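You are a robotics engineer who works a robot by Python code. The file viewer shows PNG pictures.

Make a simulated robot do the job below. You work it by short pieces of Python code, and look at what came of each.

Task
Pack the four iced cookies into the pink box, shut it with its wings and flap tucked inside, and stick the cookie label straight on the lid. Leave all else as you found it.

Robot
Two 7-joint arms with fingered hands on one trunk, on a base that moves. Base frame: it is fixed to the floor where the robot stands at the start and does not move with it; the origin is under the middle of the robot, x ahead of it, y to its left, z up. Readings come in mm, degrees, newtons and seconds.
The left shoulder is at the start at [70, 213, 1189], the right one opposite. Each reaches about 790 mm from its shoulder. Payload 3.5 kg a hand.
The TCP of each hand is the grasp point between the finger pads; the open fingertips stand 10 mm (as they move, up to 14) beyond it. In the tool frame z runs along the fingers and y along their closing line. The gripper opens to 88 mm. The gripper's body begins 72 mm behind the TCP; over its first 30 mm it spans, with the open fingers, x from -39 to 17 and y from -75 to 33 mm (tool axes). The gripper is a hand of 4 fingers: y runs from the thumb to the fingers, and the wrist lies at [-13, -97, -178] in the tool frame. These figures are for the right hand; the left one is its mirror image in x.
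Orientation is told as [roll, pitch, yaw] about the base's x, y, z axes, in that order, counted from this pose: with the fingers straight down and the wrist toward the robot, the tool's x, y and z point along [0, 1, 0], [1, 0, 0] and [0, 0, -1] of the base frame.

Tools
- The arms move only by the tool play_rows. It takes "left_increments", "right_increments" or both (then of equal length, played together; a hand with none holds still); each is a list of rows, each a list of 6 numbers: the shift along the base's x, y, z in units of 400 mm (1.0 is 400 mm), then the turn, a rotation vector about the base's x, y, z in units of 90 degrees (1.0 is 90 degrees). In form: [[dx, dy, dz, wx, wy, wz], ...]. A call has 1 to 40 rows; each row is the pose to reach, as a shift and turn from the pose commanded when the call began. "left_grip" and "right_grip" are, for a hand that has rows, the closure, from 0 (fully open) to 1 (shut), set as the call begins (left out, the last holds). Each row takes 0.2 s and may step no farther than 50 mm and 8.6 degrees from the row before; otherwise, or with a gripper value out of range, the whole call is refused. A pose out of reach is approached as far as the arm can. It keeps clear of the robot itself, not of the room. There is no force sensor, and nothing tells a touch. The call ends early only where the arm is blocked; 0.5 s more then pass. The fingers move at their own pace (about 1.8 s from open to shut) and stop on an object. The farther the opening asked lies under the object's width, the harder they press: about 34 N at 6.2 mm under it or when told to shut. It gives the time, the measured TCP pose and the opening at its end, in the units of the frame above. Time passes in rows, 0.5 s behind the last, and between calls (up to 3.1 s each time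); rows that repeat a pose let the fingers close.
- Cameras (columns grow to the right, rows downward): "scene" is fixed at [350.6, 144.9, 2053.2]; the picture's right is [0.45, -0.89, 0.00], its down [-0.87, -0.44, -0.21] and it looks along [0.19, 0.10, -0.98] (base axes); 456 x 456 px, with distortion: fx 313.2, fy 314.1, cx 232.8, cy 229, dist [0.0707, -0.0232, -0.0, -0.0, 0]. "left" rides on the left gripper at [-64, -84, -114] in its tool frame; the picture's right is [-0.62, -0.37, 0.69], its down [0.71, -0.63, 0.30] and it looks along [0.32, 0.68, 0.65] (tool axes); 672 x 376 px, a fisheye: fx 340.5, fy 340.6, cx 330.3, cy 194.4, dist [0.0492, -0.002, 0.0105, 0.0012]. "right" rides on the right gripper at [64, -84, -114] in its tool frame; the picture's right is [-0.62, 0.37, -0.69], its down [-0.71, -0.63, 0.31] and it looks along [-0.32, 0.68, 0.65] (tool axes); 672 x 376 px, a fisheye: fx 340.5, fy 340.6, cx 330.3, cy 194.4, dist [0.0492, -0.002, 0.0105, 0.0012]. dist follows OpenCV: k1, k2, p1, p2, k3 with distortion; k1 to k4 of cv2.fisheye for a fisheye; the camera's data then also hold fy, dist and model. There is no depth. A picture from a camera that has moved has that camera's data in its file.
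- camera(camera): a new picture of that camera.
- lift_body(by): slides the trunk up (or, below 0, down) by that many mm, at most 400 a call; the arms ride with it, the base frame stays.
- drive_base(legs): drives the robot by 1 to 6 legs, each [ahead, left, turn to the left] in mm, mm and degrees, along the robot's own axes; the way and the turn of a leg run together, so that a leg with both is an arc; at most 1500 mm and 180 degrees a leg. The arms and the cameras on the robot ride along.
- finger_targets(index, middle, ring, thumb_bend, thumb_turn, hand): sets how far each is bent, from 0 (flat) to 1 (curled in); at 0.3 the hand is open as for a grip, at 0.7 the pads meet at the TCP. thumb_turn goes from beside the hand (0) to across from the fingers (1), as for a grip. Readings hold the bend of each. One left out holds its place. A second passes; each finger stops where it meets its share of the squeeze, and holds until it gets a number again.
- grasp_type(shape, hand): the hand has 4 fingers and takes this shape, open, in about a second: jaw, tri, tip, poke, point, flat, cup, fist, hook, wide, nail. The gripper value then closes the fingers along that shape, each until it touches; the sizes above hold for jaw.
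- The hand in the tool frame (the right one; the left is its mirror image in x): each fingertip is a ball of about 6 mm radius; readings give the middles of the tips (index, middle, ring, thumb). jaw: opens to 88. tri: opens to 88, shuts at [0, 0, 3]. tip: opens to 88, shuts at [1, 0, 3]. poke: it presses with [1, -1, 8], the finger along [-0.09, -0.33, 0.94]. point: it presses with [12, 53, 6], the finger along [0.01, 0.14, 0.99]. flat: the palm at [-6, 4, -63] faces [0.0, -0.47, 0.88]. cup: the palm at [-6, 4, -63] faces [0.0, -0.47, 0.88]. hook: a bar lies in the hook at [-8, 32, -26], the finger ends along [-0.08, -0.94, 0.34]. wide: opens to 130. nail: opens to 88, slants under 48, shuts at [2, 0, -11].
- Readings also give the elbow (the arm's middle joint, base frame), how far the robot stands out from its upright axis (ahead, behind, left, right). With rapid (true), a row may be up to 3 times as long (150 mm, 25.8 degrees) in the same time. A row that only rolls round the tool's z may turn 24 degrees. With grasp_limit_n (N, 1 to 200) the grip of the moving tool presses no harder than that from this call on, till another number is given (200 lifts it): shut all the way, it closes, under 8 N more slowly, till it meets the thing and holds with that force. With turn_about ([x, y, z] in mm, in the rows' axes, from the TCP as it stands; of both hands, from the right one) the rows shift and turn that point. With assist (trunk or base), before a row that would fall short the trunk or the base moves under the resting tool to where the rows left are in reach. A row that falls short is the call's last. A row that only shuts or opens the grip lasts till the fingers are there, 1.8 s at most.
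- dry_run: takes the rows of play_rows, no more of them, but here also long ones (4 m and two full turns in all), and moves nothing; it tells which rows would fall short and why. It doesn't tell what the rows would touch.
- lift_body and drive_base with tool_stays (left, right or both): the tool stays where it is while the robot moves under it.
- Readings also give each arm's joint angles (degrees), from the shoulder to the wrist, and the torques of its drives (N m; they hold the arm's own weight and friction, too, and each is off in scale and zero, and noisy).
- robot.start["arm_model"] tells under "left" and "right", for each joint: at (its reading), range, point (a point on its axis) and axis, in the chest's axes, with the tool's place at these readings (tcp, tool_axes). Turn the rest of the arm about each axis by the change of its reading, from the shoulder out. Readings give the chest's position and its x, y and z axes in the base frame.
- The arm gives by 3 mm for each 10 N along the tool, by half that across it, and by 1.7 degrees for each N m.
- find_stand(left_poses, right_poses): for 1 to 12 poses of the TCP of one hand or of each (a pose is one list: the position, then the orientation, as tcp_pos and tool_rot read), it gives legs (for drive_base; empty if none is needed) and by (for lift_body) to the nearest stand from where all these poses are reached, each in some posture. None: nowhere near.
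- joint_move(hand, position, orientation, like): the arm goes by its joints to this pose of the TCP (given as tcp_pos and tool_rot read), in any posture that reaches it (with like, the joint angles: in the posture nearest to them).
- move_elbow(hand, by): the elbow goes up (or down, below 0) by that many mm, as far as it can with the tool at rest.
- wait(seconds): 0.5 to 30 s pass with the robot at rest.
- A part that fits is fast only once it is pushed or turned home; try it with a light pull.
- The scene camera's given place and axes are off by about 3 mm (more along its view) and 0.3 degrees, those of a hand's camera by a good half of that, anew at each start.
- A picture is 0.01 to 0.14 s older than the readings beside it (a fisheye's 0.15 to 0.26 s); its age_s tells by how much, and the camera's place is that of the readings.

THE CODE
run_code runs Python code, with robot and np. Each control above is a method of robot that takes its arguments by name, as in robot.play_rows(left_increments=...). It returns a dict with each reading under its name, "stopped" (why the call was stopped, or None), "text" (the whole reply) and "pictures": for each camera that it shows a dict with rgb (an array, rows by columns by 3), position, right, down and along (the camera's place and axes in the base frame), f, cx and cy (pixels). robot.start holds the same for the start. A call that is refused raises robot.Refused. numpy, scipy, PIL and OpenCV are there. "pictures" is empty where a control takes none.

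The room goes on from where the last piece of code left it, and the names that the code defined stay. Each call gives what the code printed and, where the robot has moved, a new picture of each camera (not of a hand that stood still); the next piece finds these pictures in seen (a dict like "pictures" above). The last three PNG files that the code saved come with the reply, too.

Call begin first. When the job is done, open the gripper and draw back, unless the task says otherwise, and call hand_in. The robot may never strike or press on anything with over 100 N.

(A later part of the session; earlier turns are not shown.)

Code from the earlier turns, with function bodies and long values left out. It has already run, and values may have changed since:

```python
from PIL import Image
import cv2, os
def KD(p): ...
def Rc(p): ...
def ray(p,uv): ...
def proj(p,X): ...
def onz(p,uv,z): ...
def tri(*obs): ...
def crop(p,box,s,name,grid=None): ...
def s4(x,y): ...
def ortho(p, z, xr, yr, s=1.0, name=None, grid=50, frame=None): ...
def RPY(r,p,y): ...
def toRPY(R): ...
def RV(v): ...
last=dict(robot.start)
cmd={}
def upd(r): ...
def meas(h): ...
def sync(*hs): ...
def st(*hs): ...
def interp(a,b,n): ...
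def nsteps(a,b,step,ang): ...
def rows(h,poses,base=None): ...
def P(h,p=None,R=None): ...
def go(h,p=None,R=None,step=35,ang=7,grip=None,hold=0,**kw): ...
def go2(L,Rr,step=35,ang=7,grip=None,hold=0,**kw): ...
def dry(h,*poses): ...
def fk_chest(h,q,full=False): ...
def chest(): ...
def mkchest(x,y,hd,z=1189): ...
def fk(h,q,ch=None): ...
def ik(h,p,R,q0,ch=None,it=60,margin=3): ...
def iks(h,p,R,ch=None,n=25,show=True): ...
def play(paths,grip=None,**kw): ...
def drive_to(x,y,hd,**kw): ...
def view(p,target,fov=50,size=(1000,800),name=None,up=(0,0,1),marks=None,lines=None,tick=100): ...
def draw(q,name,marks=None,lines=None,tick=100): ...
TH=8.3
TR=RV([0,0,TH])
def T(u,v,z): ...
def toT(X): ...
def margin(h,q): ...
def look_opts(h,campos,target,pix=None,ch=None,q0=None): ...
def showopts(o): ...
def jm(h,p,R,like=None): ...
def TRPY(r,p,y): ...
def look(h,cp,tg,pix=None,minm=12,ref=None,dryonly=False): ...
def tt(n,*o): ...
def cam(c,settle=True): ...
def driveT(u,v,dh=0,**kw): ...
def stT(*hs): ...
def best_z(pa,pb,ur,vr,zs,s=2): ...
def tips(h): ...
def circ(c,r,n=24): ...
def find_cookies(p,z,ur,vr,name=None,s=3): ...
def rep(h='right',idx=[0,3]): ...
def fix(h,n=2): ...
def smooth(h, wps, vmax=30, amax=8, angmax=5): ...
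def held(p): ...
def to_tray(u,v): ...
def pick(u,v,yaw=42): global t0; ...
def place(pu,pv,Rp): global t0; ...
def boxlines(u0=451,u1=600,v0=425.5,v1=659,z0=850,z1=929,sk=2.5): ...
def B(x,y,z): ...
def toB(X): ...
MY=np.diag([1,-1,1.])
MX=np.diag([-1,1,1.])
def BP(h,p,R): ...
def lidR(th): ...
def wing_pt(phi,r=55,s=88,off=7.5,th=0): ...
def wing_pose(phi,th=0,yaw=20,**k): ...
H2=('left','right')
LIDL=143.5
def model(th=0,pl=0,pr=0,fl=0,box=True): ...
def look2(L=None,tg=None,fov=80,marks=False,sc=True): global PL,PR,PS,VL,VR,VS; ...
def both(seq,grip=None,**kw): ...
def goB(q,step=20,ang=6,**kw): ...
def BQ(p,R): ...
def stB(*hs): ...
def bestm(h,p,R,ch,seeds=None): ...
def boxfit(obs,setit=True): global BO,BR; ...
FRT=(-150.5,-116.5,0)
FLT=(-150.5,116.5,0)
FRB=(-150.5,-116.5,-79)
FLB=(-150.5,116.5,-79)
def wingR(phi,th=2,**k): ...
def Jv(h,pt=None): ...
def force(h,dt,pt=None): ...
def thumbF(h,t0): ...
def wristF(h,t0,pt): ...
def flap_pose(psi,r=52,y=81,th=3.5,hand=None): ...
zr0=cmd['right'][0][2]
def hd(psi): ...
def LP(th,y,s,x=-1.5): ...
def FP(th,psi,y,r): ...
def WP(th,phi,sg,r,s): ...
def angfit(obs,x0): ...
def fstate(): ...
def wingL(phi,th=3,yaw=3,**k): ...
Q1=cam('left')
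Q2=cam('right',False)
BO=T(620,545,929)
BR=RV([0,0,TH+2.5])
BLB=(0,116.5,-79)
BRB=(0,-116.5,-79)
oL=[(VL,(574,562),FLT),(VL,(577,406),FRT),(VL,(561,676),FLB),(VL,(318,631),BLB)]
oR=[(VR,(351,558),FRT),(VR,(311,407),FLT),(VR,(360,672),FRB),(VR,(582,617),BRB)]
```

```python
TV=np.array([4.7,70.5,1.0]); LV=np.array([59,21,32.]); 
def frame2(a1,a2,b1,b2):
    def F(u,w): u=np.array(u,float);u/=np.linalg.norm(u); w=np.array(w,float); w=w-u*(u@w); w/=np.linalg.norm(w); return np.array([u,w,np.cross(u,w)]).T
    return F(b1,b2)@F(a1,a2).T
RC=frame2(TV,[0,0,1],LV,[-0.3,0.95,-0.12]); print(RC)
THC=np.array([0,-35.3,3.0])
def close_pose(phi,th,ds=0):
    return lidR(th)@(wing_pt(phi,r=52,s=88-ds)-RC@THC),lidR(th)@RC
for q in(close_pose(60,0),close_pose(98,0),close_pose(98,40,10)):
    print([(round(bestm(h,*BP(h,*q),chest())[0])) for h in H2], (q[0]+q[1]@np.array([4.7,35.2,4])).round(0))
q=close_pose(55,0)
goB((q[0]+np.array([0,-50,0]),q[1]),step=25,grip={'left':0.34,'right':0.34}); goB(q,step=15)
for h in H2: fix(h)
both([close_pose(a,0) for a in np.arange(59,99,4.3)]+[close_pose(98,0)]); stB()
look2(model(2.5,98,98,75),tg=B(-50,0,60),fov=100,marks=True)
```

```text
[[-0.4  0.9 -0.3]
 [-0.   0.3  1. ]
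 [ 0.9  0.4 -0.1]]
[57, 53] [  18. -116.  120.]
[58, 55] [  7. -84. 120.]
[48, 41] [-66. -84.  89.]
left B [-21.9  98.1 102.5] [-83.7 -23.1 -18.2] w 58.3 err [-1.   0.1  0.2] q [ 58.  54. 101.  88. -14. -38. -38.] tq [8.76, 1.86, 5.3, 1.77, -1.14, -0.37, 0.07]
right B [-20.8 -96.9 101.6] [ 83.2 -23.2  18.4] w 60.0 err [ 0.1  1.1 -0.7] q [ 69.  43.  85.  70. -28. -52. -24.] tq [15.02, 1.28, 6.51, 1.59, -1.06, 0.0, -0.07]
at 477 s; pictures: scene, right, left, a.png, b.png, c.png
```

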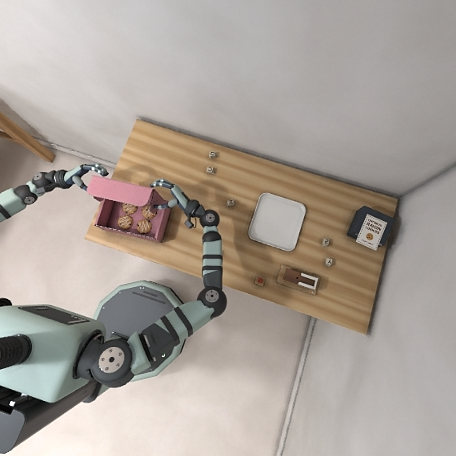

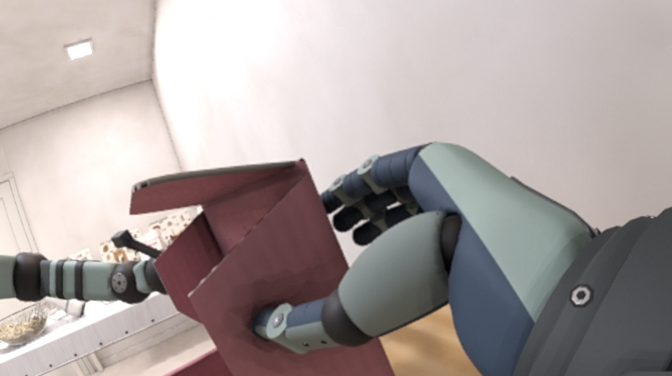

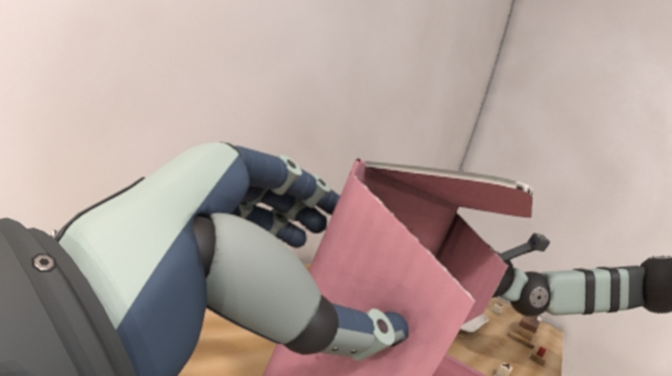

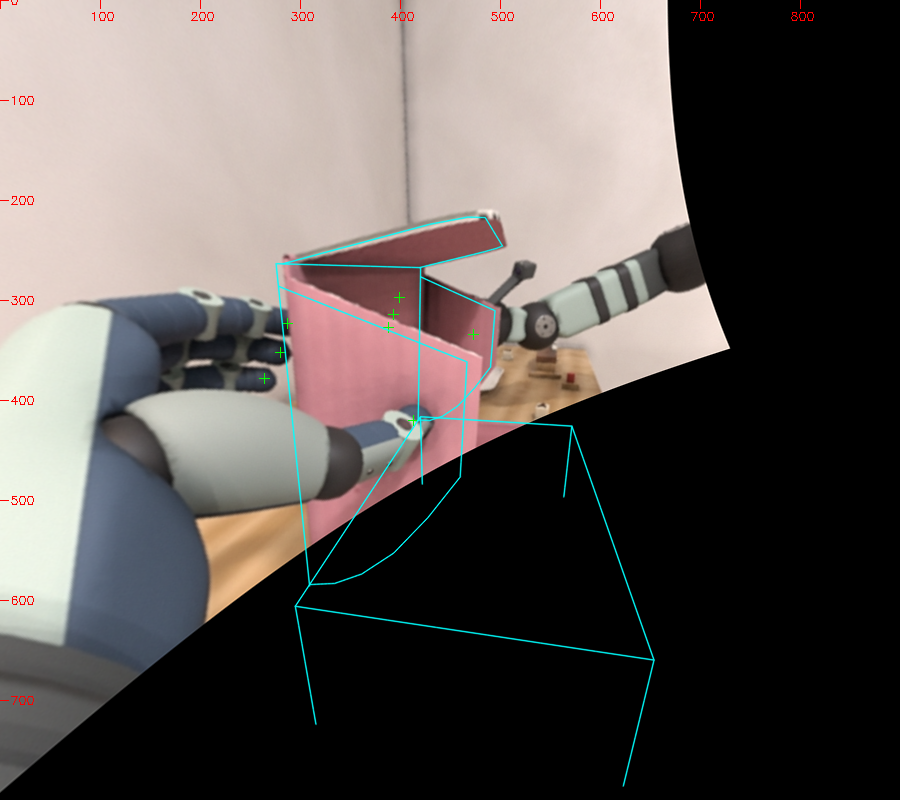

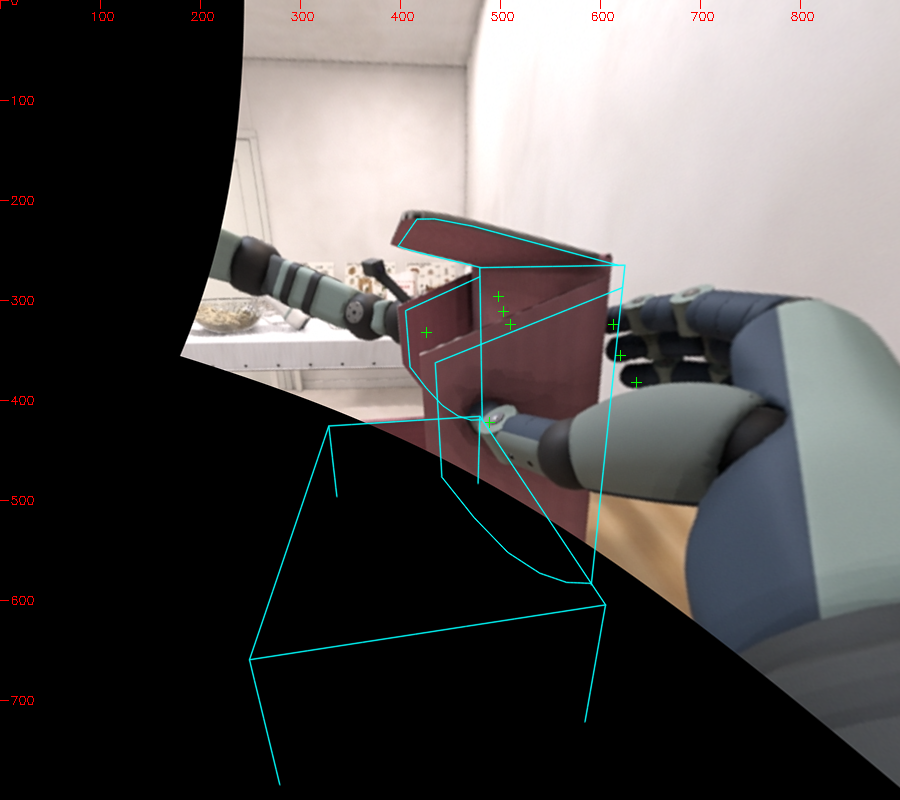

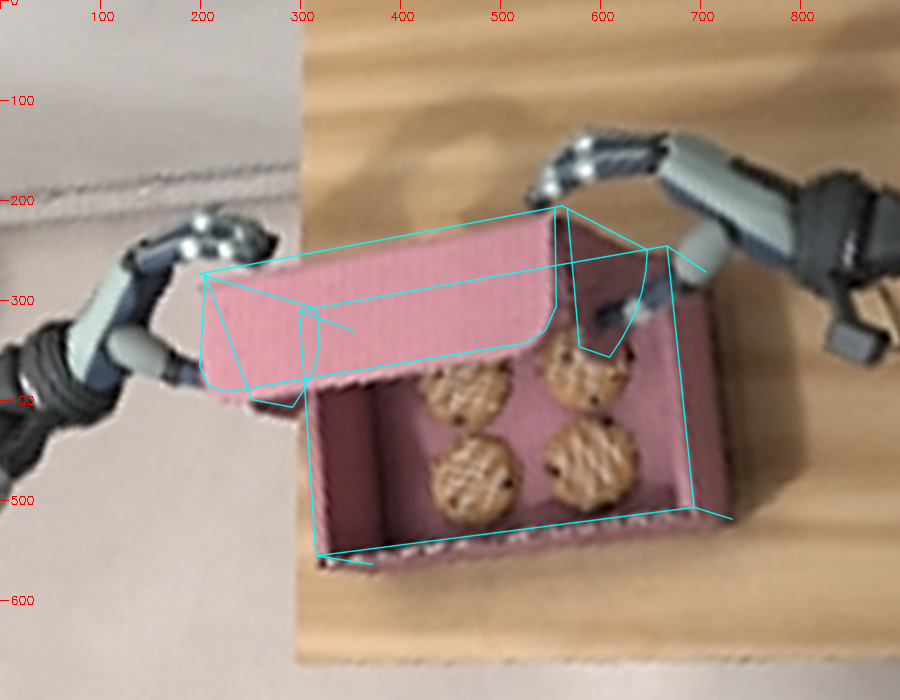

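```python
both([close_pose(98,t,t/4) for t in np.arange(2,21,2)]); stB()
look2(model(20,98,98,75),tg=B(-50,0,60),fov=100,marks=True)
```

```text
left B [-54.2  97.2  85.8] [-75.2 -42.1 -22.8] w 58.4 err [-1.2 -0.8  1.5] q [ 55.  54.  97.  89. -25. -43. -56.] tq [8.12, 2.9, 5.05, 2.36, -0.94, -0.12, -0.07]
right B [-52.1 -97.5  84.5] [ 74.9 -42.3  22.8] w 49.3 err [0.9 0.4 0.2] q [ 64.  44.  84.  71. -40. -56. -38.] tq [13.35, 1.99, 5.71, 1.3, -0.83, -0.25, -0.03]
at 481 s; pictures: scene, right, left, a.png, b.png, c.png
```

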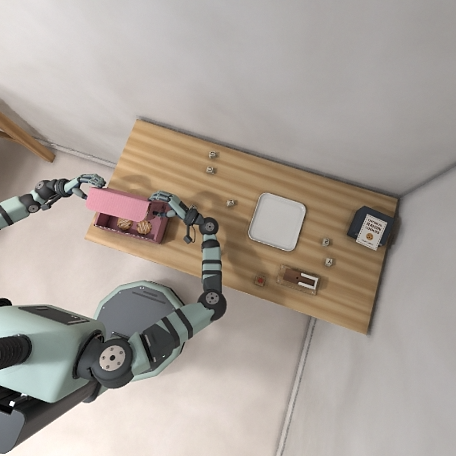

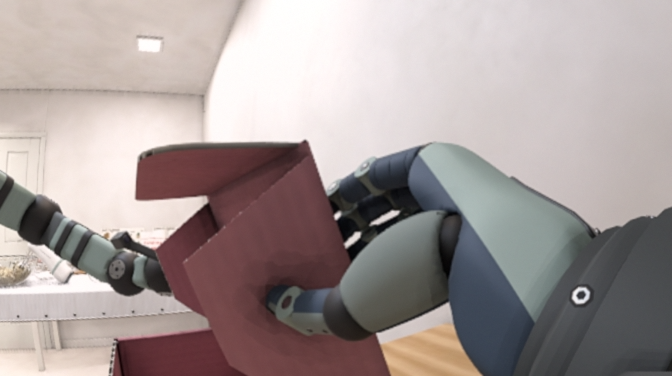

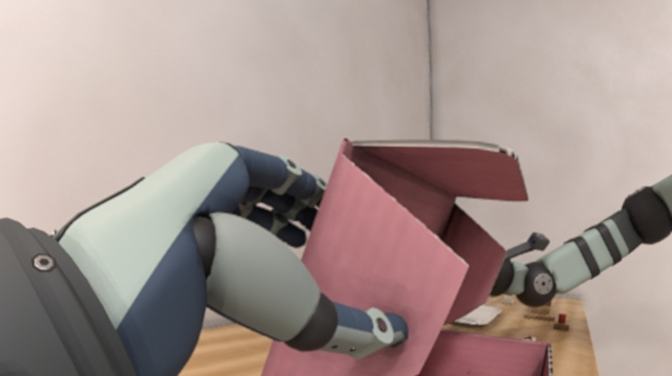

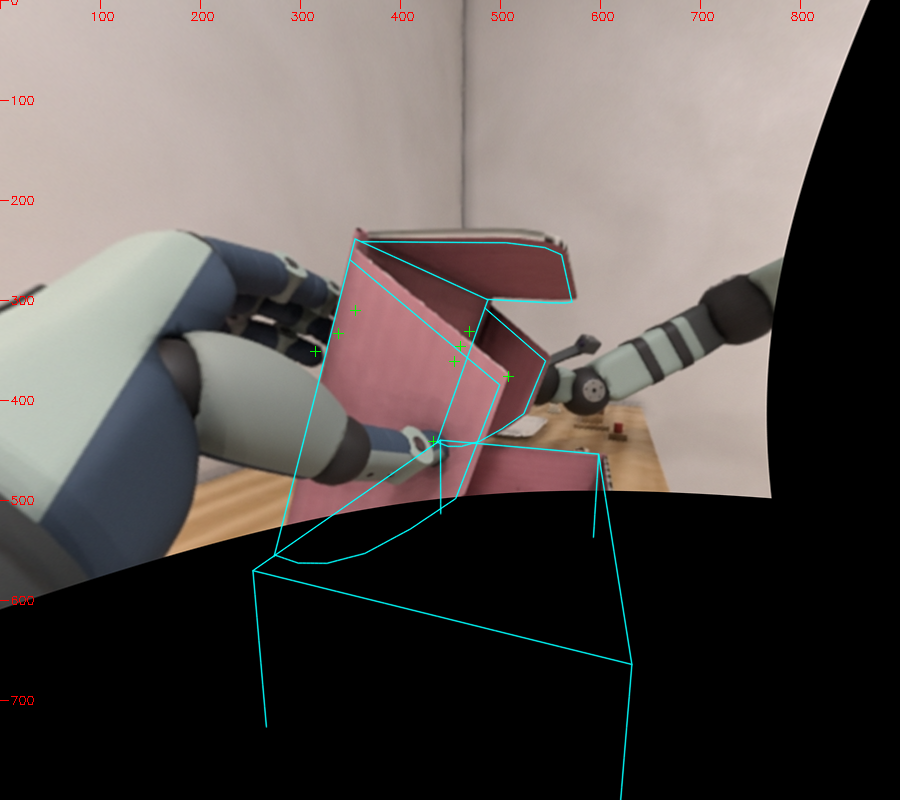

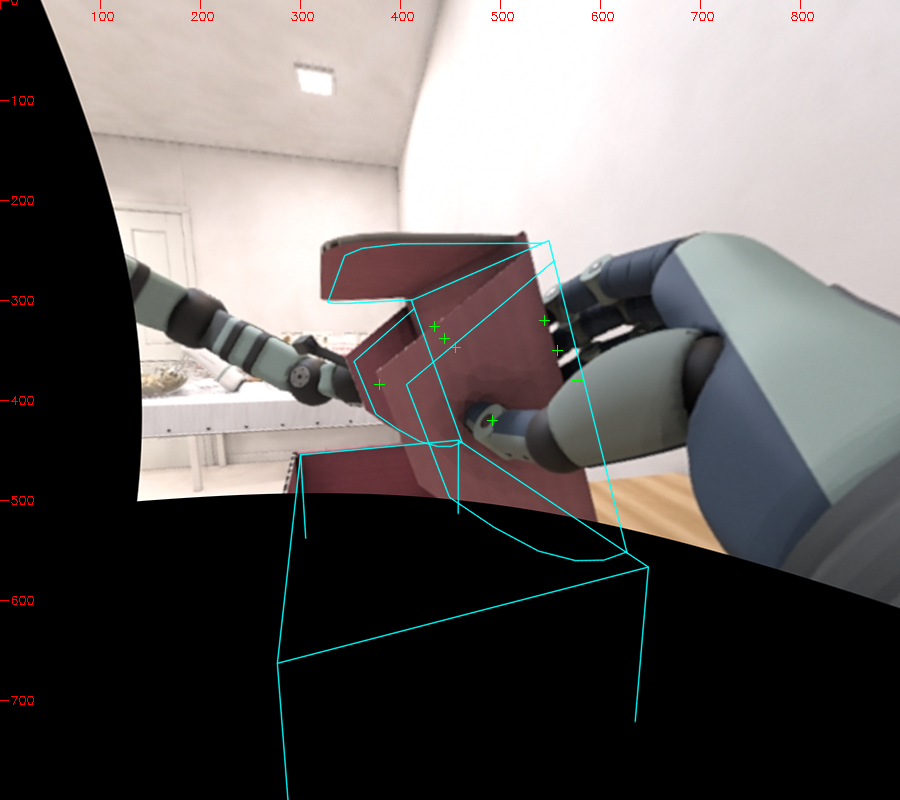

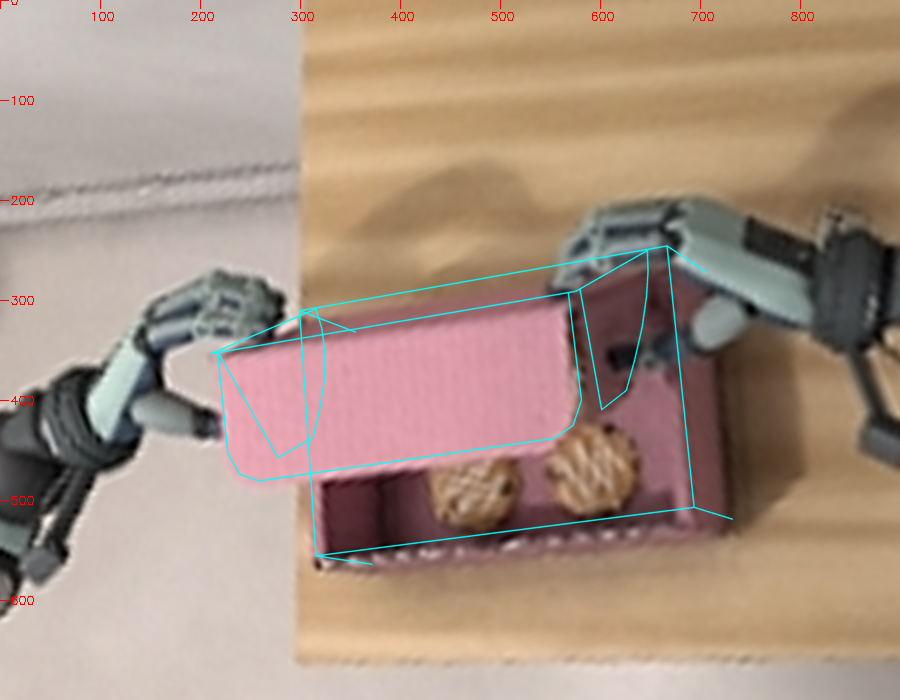

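```python
print(last['right_gripper_width'],last['right_fingertips'],last['left_gripper_width'])
BO=BO+BR@np.array([-2.5,0,0]); BR=RV([0,0,-0.8])@BR
both([close_pose(97,t,t/4) for t in np.arange(21,31,2)],grasp_limit_n=1.5); stB()
both([close_pose(96,t,t/4) for t in np.arange(32,39,2)]); stB()
look2(model(38,96,96,75),tg=B(-70,0,40),fov=100,marks=True)
```

```text
38.5 [[5.8, 28.1, 2.3], [-9.0, 24.9, 3.7], [-23.7, 19.7, 0.1], [0.2, -24.1, 2.0]] 61.5
left B [-65.7  98.2  73.4] [-70.1 -49.9 -26.5] w 46.5 err [-1.3 -0.7  0.4] q [ 54.  53.  96.  87. -29. -48. -62.] tq [7.59, 3.08, 4.23, 2.1, -0.68, -0.38, -0.05]
right B [-64.7 -97.8  74.5] [ 69.4 -50.3  26.8] w 40.5 err [-0.3  1.   1.5] q [ 62.  44.  83.  71. -46. -57. -45.] tq [13.41, 2.25, 5.74, 1.3, -0.88, 0.06, -0.11]
left B [-74.3 100.6  60.8] [-62.5 -58.  -32.8] w 47.1 err [-0.6  0.8  0.5] q [ 52.  52.  94.  85. -34. -52. -69.] tq [7.21, 3.05, 4.51, 2.47, -0.91, -0.26, -0.13]
right B [-75.  -99.7  61.5] [ 62.3 -58.2  32.5] w 40.6 err [-1.3  0.1  1.2] q [ 59.  42.  85.  68. -51. -62. -50.] tq [13.0, 3.04, 5.56, 1.89, -0.88, -0.07, -0.12]
at 484 s; pictures: scene, right, left, a.png, b.png, c.png
```

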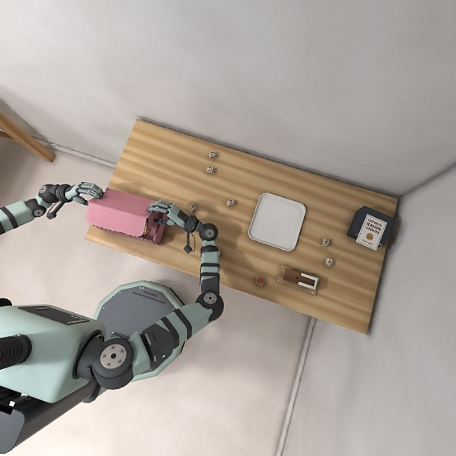

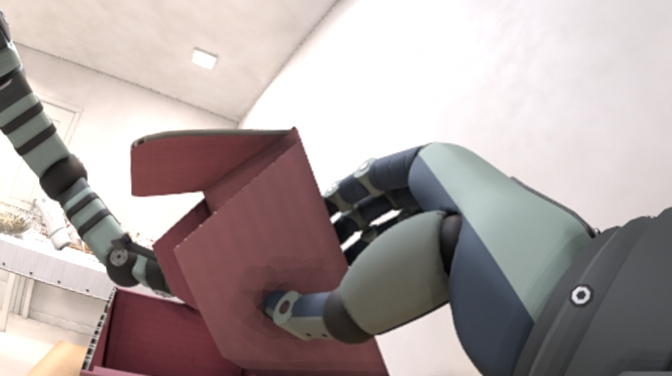

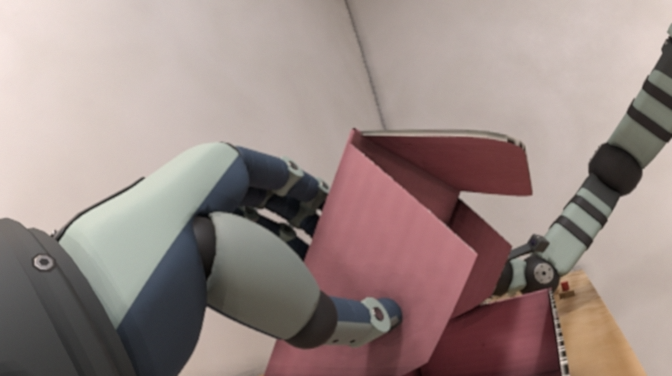

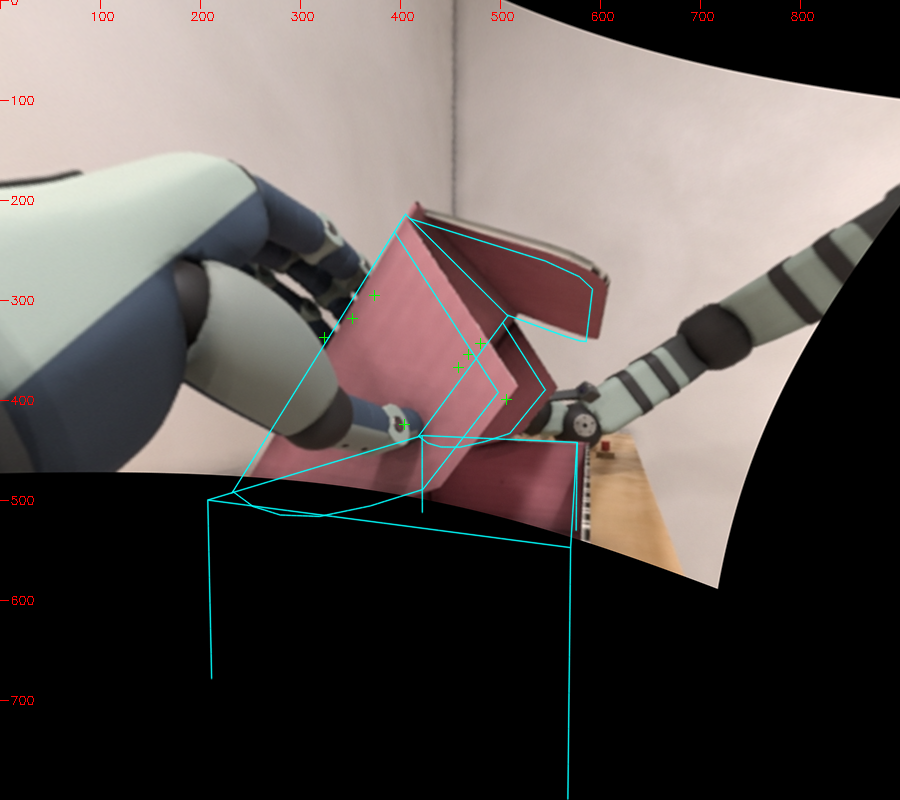

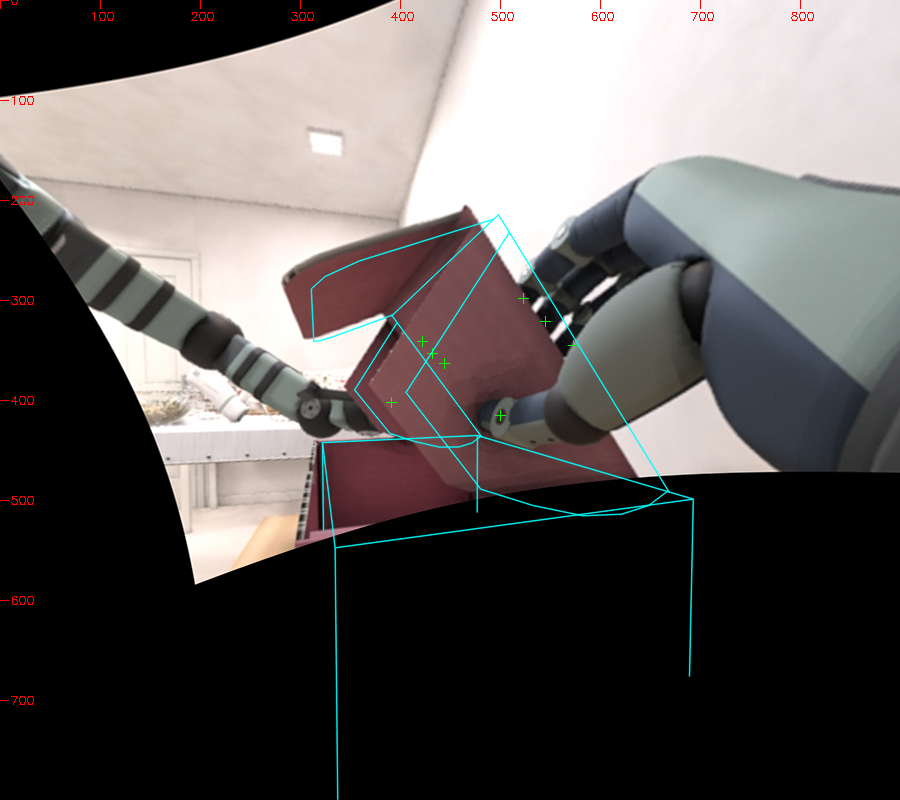

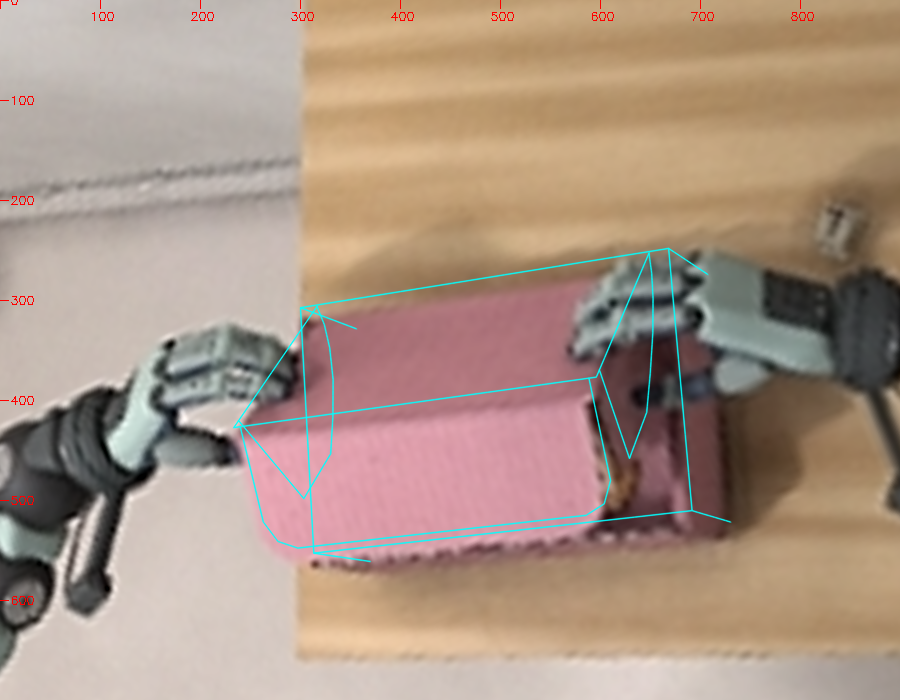

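```python
boxfit([(VL,(590,443),FRT),(VR,(316,442),FLT),(VS,(314,565),(-153.5,118,0)),(VS,(727,538),(-153.5,-115,-79))],False)
BO=BO+BR@np.array([-6,0,0])
for h in H2: print(h,last[h+'_gripper_width'],(toB(tips(h))@lidR(39)).round(0).tolist())
def rot_about(pose,pt,R): return (pt+R@(pose[0]-pt),R@pose[1])
paths={}
for h in H2:
    paths[h]=[rot_about(cmd[h],BO,BR@lidR(t)@BR.T) for t in(2,4,6,8)]
play(paths)
for h in H2: print(h,last[h+'_gripper_width'],toB(tips(h)).round(0).tolist())
paths={}
for h in H2:
    sg=1 if h=='right' else -1
    ax=BR@lidR(47)@np.array([0,0,1.]); pt=cmd[h][0]+cmd[h][1]@np.array(last[h+'_fingertips'][0])
    paths[h]=[rot_about(cmd[h],pt,RV(BR@np.array([0,1.,0])*a*0.3)@RV(ax*a*sg)) for a in np.arange(4,45,4)]
    print(robot.dry_run(**{h+'_increments':rows(h,paths[h])})['text'][:300])
    p,R=paths[h][-1]; print(toRPY(BR.T@R),(toB([p+R@np.array(t) for t in last[h+'_fingertips']])@lidR(47)).round(0).tolist())
```

```text
box u,v,yaw [609.9 548.8   3.1] res [2.4 0.5 1.5 2.7]
left 47.1 [[10.0, 88.0, 106.0], [12.0, 89.0, 92.0], [16.0, 94.0, 78.0], [-42.0, 107.0, 79.0]]
right 40.6 [[7.0, -88.0, 106.0], [10.0, -89.0, 92.0], [12.0, -94.0, 77.0], [-40.0, -106.0, 81.0]]
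left 47.5 [[-72.0, 87.0, 79.0], [-61.0, 89.0, 70.0], [-48.0, 93.0, 63.0], [-87.0, 106.0, 22.0]]
right 48.5 [[-71.0, -88.0, 84.0], [-57.0, -88.0, 79.0], [-45.0, -92.0, 73.0], [-86.0, -106.0, 27.0]]
every row is in reach
left fingertips at the last pose, as now bent (base frame): [[434.0, 702.0, 1008.0], [445.0, 704.0, 998.0], [456.0, 708.0, 989.0], [419.0, 750.0, 971.0]]
[-47.6 -33.9 -79.8] [[11.0, 87.0, 105.0], [9.0, 87.0, 92.0], [12.0, 87.0, 76.0], [-19.0, 136.0, 84.0]]
right hand would fall short: row 11 (row 11: the arm would meet the robot's body; short by 2.0 mm and 6.0 degrees; the last pose is in reach with the trunk moved by -100.0 mm; with assist the robot looks for a place from which the rows are in reach)
right fingertips at the last pose, as now bent (ba
[ 47.6 -33.9  79.8] [[10.0, -87.0, 105.0], [11.0, -83.0, 90.0], [13.0, -84.0, 77.0], [-21.0, -137.0, 84.0]]
at 486 s; pictures: scene, right, left
```

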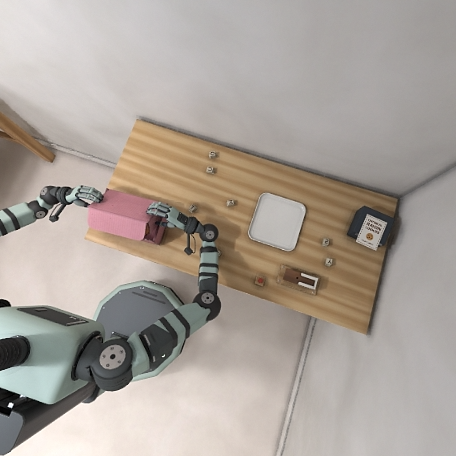

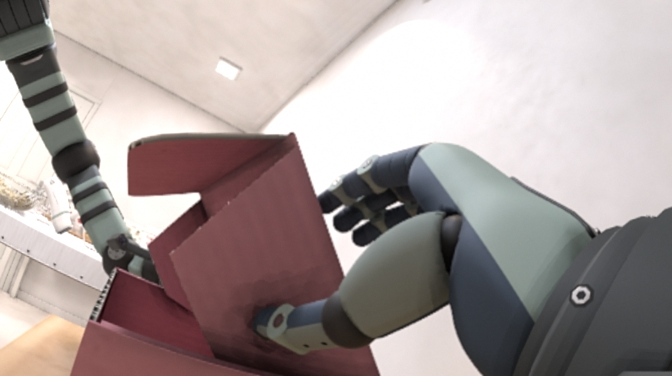

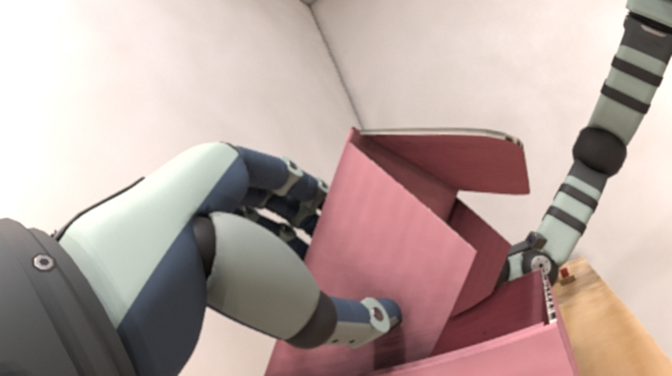

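```python
upd(robot.wait(seconds=0.5))
def toBP(h,pose):
    p=toB(pose[0]);R=BR.T@pose[1]
    if h=='left': p=MY@p;R=MY@R@MX
    return p,R
def ftips(h):
    f=np.array(last[h+'_fingertips'],float)
    if h=='left': f=f@MX
    return f
def press_pose(h,th,R,s=100,y=-84,gap=7.5):
    f=ftips(h)[:3]@R.T@lidR(th)
    p=np.array([gap-f[:,0].min(),y-f[1,1],s-f[1,2]]); return lidR(th)@p,R
for h in H2:
    p,R=toBP(h,cmd[h]); print(h,last[h+'_gripper_width'],toRPY(R),((p+ftips(h)@R.T)@lidR(47)).round(0).tolist())
for rpy in((45,-35,65),(35,-30,65),(40,-40,55),(30,-25,75)):
    for h in H2:
        out=[]
        for th in(50,75):
            q=press_pose(h,th,RPY(*rpy)); m,qq=bestm(h,*BP(h,*q),chest()); out.append((round(m),(q[0]+q[1]@ftips(h)[3]).round(0).tolist(),((q[0]+ftips(h)[:3]@q[1].T)@lidR(th))[:,0].round(0).tolist()))
        print(rpy,h,out)
```

```text
left 47.2 [ 52.  -64.5  41.8] [[11.0, -87.0, 105.0], [12.0, -88.0, 92.0], [16.0, -93.0, 77.0], [-41.0, -106.0, 77.0]]
right 59.3 [ 52.  -64.5  41.8] [[13.0, -86.0, 107.0], [20.0, -87.0, 93.0], [25.0, -89.0, 82.0], [-48.0, -107.0, 75.0]]
(45, -35, 65) left [(54, [-98.0, -128.0, 42.0], [9.0, 8.0, 9.0]), (56, [-120.0, -128.0, 10.0], [19.0, 12.0, 7.0])]
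(45, -35, 65) right [(39, [-103.0, -138.0, 36.0], [7.0, 10.0, 13.0]), (42, [-127.0, -138.0, -0.0], [14.0, 10.0, 7.0])]
(35, -30, 65) left [(51, [-100.0, -129.0, 46.0], [8.0, 7.0, 11.0]), (48, [-122.0, -129.0, 12.0], [16.0, 10.0, 8.0])]
(35, -30, 65) right [(54, [-104.0, -139.0, 42.0], [7.0, 12.0, 16.0]), (56, [-129.0, -139.0, 3.0], [11.0, 9.0, 8.0])]
(40, -40, 55) left [(48, [-104.0, -120.0, 38.0], [8.0, 7.0, 10.0]), (46, [-126.0, -120.0, 4.0], [17.0, 11.0, 7.0])]
(40, -40, 55) right [(58, [-109.0, -128.0, 31.0], [8.0, 12.0, 15.0]), (58, [-135.0, -128.0, -7.0], [12.0, 9.0, 7.0])]
(30, -25, 75) left [(57, [-91.0, -134.0, 51.0], [8.0, 9.0, 14.0]), (52, [-115.0, -134.0, 14.0], [13.0, 9.0, 8.0])]
(30, -25, 75) right [(46, [-95.0, -146.0, 47.0], [8.0, 12.0, 17.0]), (51, [-120.0, -146.0, 7.0], [9.0, 8.0, 7.0])]
at 487 s; pictures: scene
```

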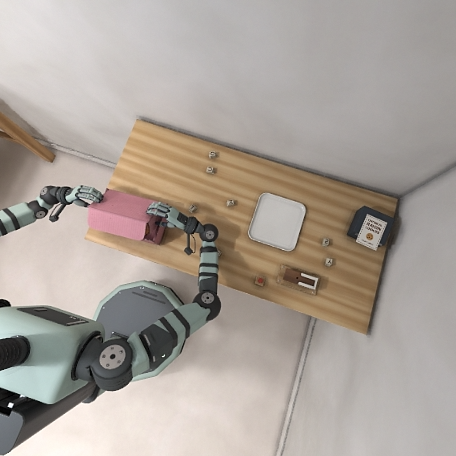

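```python
RP=RPY(35,-30,68); paths={}
for h in H2:
    p,R=toBP(h,cmd[h]); g0=((p+ftips(h)@R.T)@lidR(47))[:3,0].min()
    Rs=[x[1] for x in interp((p,R),(p,RP),12)]
    paths[h]=[BP(h,*press_pose(h,47,Ri,s=92+0.5*i,y=-87+0.3*i,gap=g0+(9-g0)*(i+1)/12)) for i,Ri in enumerate(Rs)]
play(paths); stB()
look2(model(47,88,88,75),tg=B(-80,0,30),fov=100,marks=True)
```

```text
left B [-81.2 107.1  67. ] [-35.3 -30.  -68.1] w 60.7 err [-1.4 -0.4  0.4] q [ 91.  54.  71.  90.   7. -53. -79.] tq [8.88, -0.66, 5.16, 0.33, -0.83, -0.54, -0.02]
right B [ -81.2 -113.6   66.9] [ 34.8 -30.1  67.9] w 57.9 err [-0.2 -0.4  1.1] q [ 98.  42.  49.  75. -28. -65. -58.] tq [14.97, -0.41, 6.06, -0.86, -0.95, -0.03, -0.06]
at 491 s; pictures: scene, right, left, a.png, b.png, c.png
```

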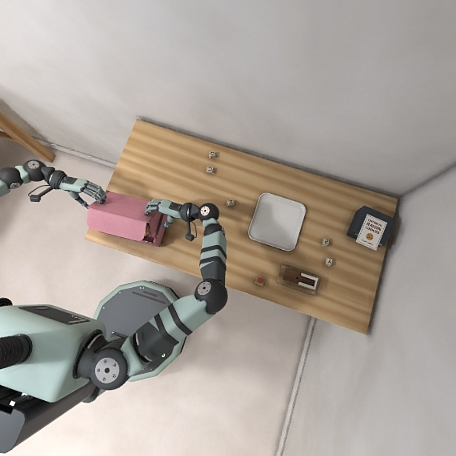

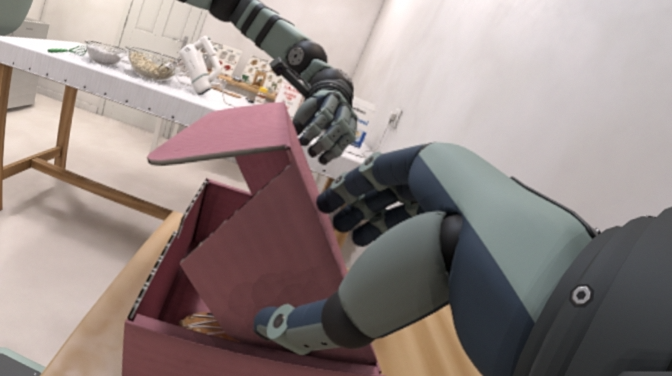

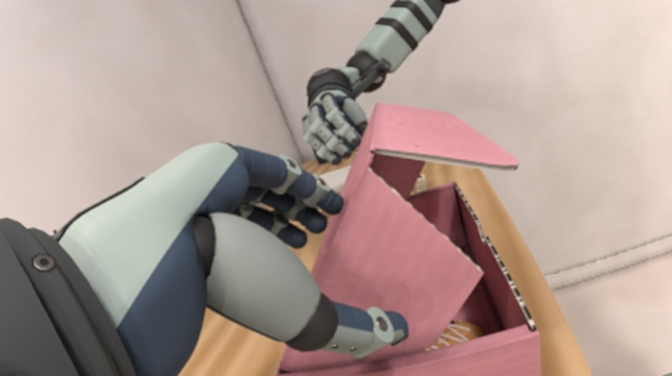

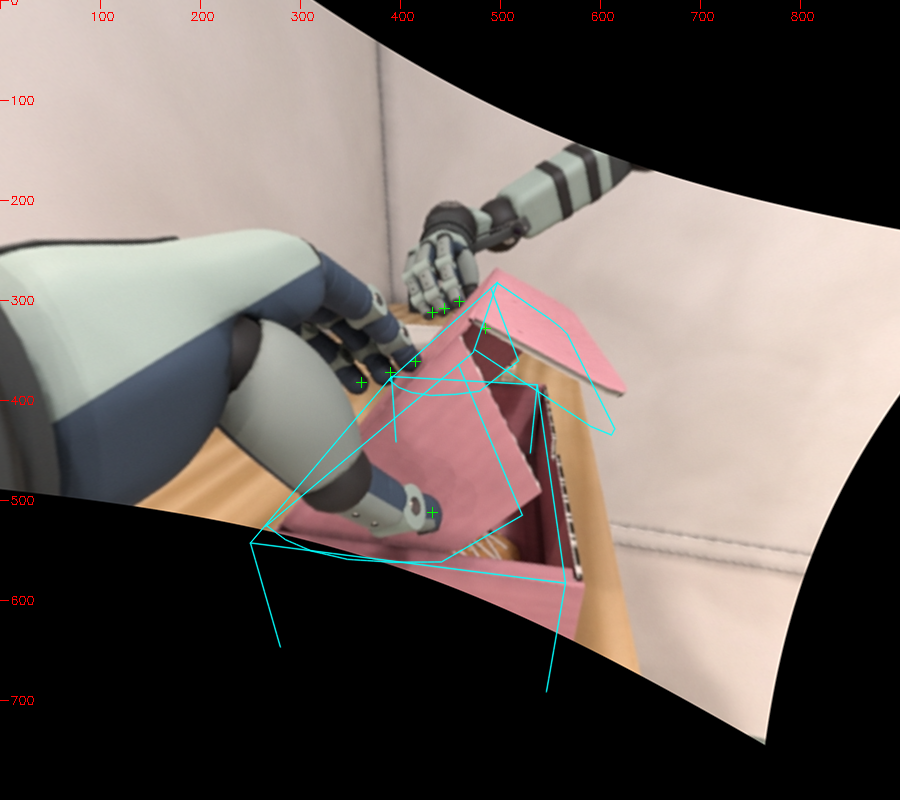

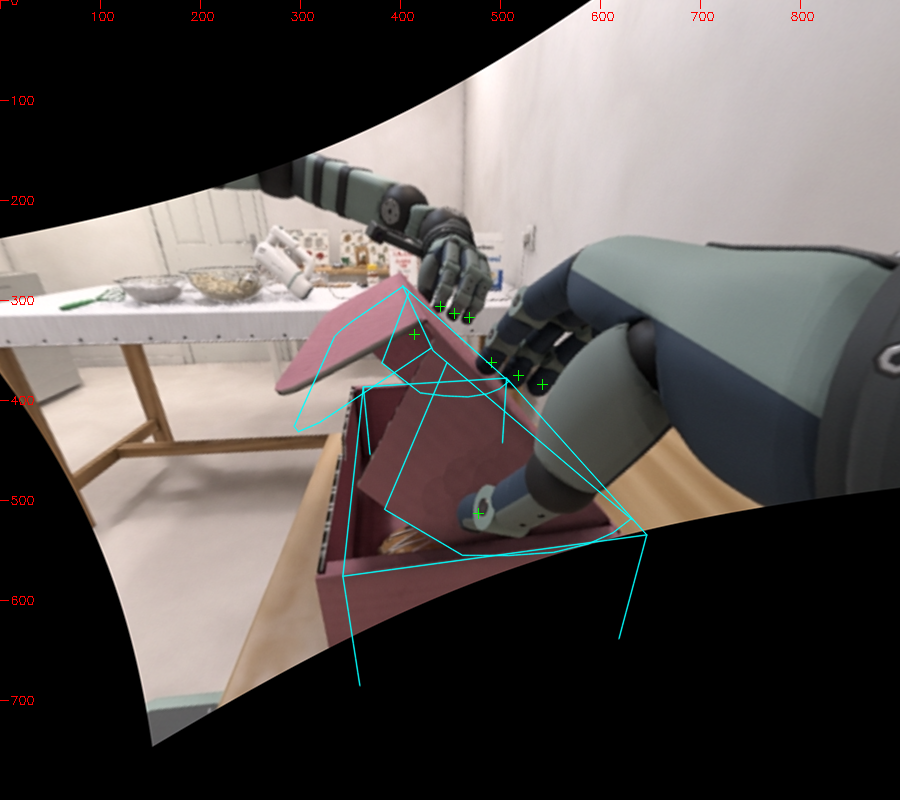

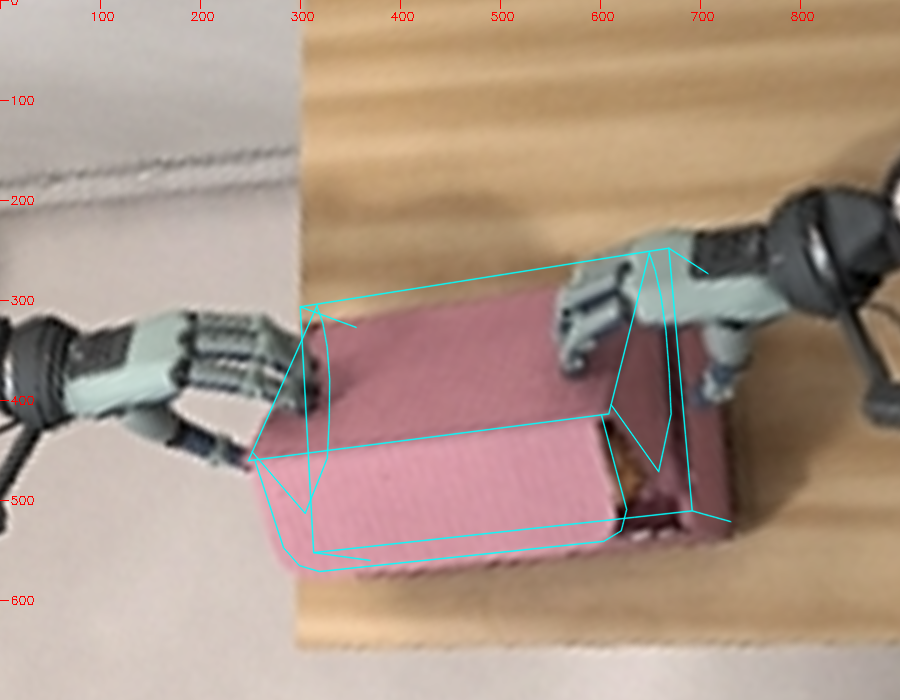

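```python
FLT=(-150.5,115.5,0);FRT=(-150.5,-115.5,0);FRB=(-150.5,-115.5,-79);FLB=(-150.5,115.5,-79)
boxfit([(VL,(583,583),FLT),(VL,(546,386),FRT),(VR,(318,577),FRT),(VR,(354,387),FLT),(VL,(279,528),(0,105,0)),(VR,(611,522),(0,-105,0))])
x=angfit([(VL,(470,320),lambda x:LP(x[0],105,LIDL+1.5)),(VR,(425,318),lambda x:LP(x[0],-105,LIDL+1.5)),(VL,(497,270),lambda x:LP(x[0],-105,LIDL+1.5)),(VR,(402,274),lambda x:LP(x[0],105,LIDL+1.5)),(VL,(624,393),lambda x:FP(x[0],x[1],90,72)),(VR,(277,391),lambda x:FP(x[0],x[1],-90,72))],[45,75])
th0=x[0]
for h in H2: print((toB(tips(h))@lidR(th0)).round(0).tolist())
s0={h:(toB(tips(h))@lidR(th0))[1,2] for h in H2}
ths=np.arange(th0+1,76.1,2.5)
play({h:[BP(h,*press_pose(h,t,RP,s=s0[h]-4*i/len(ths),y=-84,gap=7.5)) for i,t in enumerate(ths)] for h in H2}); stB()
look2(model(ths[-1],88,88,75),tg=B(-90,0,10),fov=100,marks=True)
```

```text
box u,v,yaw [600.7 550.5   3.7] res [1.4 1.9 0.6 0.2 0.8 3. ]
[40.9 73.2] [1.3 3.1 0.9 2.  3.1 0.9]
[[3.0, 76.0, 108.0], [8.0, 77.0, 96.0], [16.0, 80.0, 83.0], [-36.0, 133.0, 92.0]]
[[5.0, -83.0, 107.0], [11.0, -84.0, 94.0], [16.0, -87.0, 83.0], [-33.0, -142.0, 92.0]]
left B [-105.4  114.3   22.6] [-35.3 -30.1 -68. ] w 60.1 err [-1.5  0.2  0.6] q [ 88.  56.  67.  94.   4. -51. -84.] tq [7.84, -0.27, 4.83, 0.36, -0.69, -0.24, 0.04]
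right B [-104.8 -113.    22.4] [ 34.7 -30.2  68.4] w 58.3 err [-1.2  0.4  0.7] q [ 97.  43.  42.  82. -30. -60. -64.] tq [13.88, -0.43, 5.17, -0.41, -0.75, -0.12, -0.05]
at 494 s; pictures: scene, right, left, a.png, b.png, c.png
```

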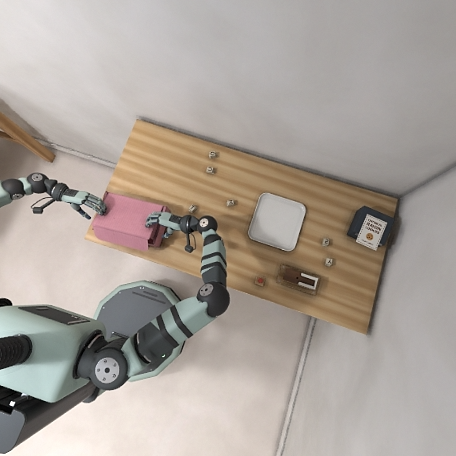

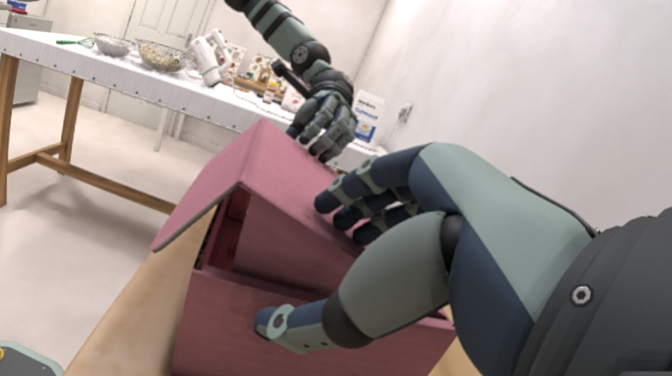

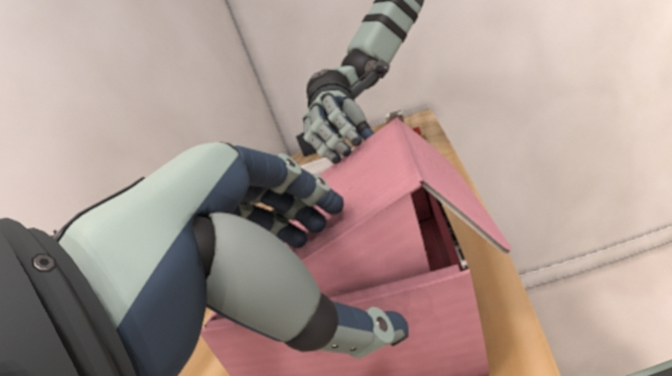

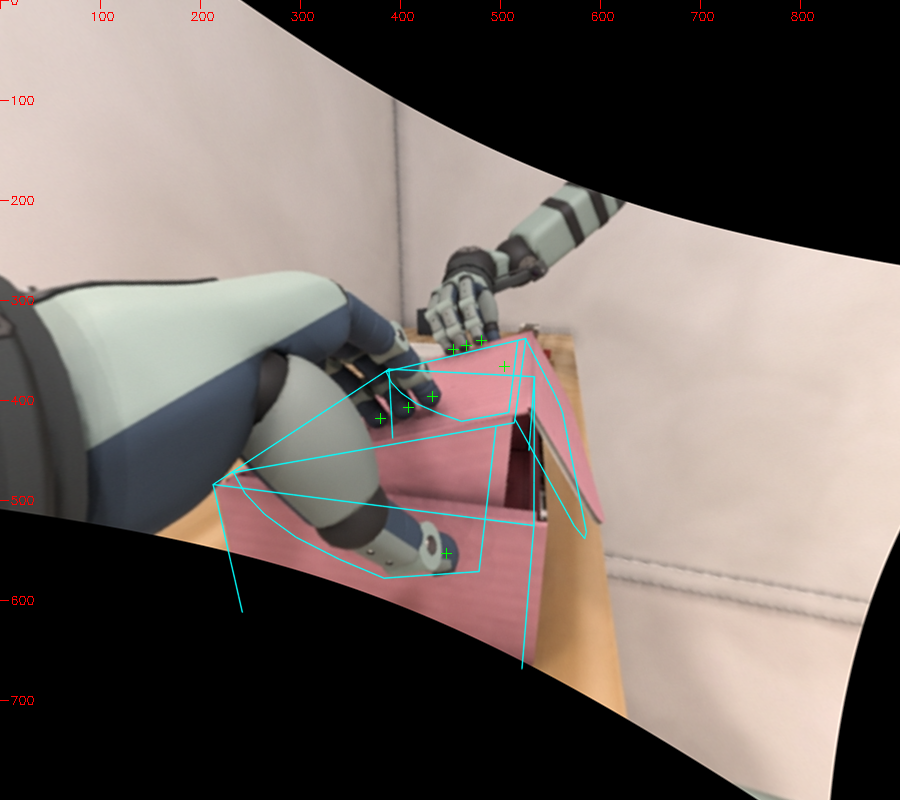

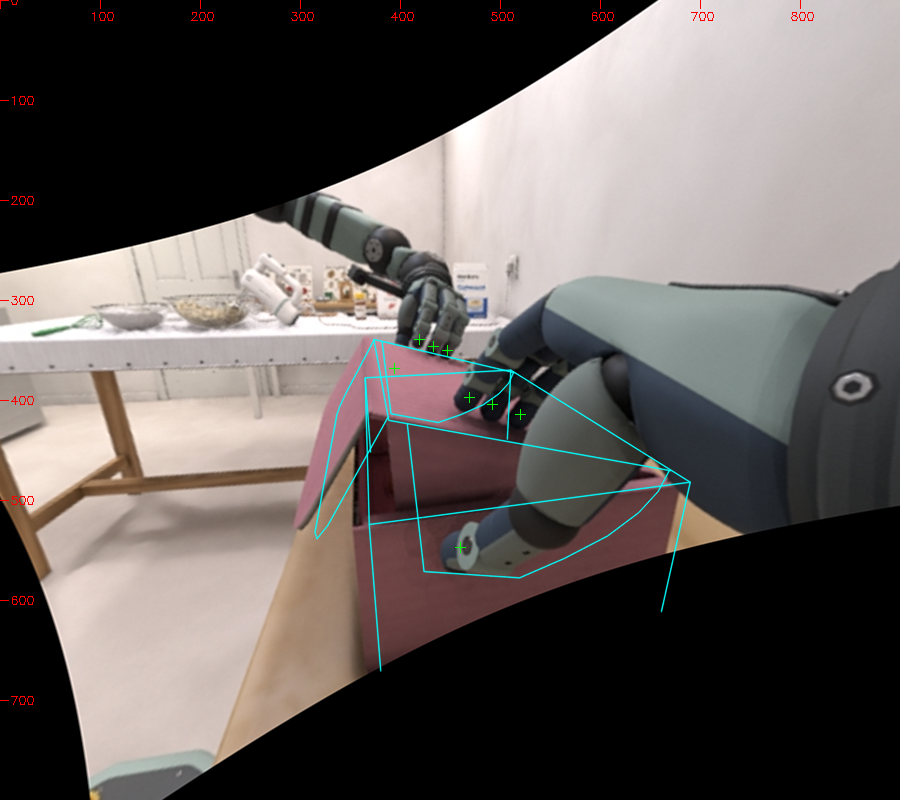

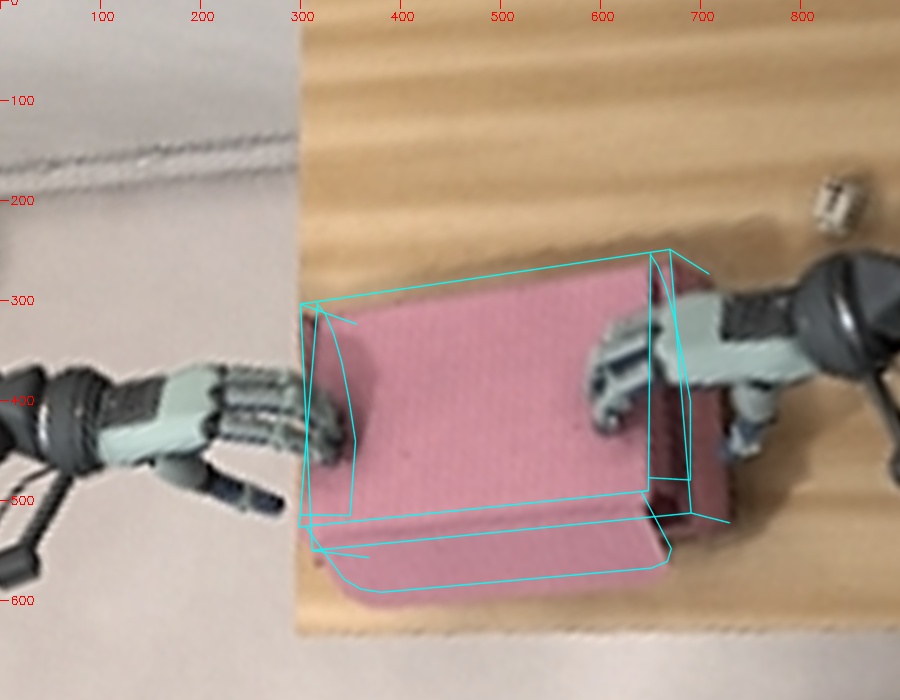

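```python
boxfit([(VL,(548,524),FLT),(VL,(534,662),FLB),(VR,(353,527),FRT),(VR,(366,667),FRB),(VL,(215,485),(0,115.5,0)),(VR,(681,484),(0,-115.5,0))])
sm=100
play({h:[BP(h,*press_pose(h,t,RP,s=97,y=-84,gap=7.5)) for t in(77,79,80.5,80.5,80.5)] for h in H2})
play({h:[BP(h,*press_pose(h,t,RP,s=97,y=-84,gap=7.5)) for t in np.arange(78,41,-3)] for h in H2})
look2(model(42,88,88,73),tg=B(-80,0,30),fov=100,marks=True)
```

```text
box u,v,yaw [597.2 549.9   3.6] res [0.7 2.7 1.  1.8 2.7 0.9]
at 500 s; pictures: scene, right, left, a.png, b.png, c.png
```

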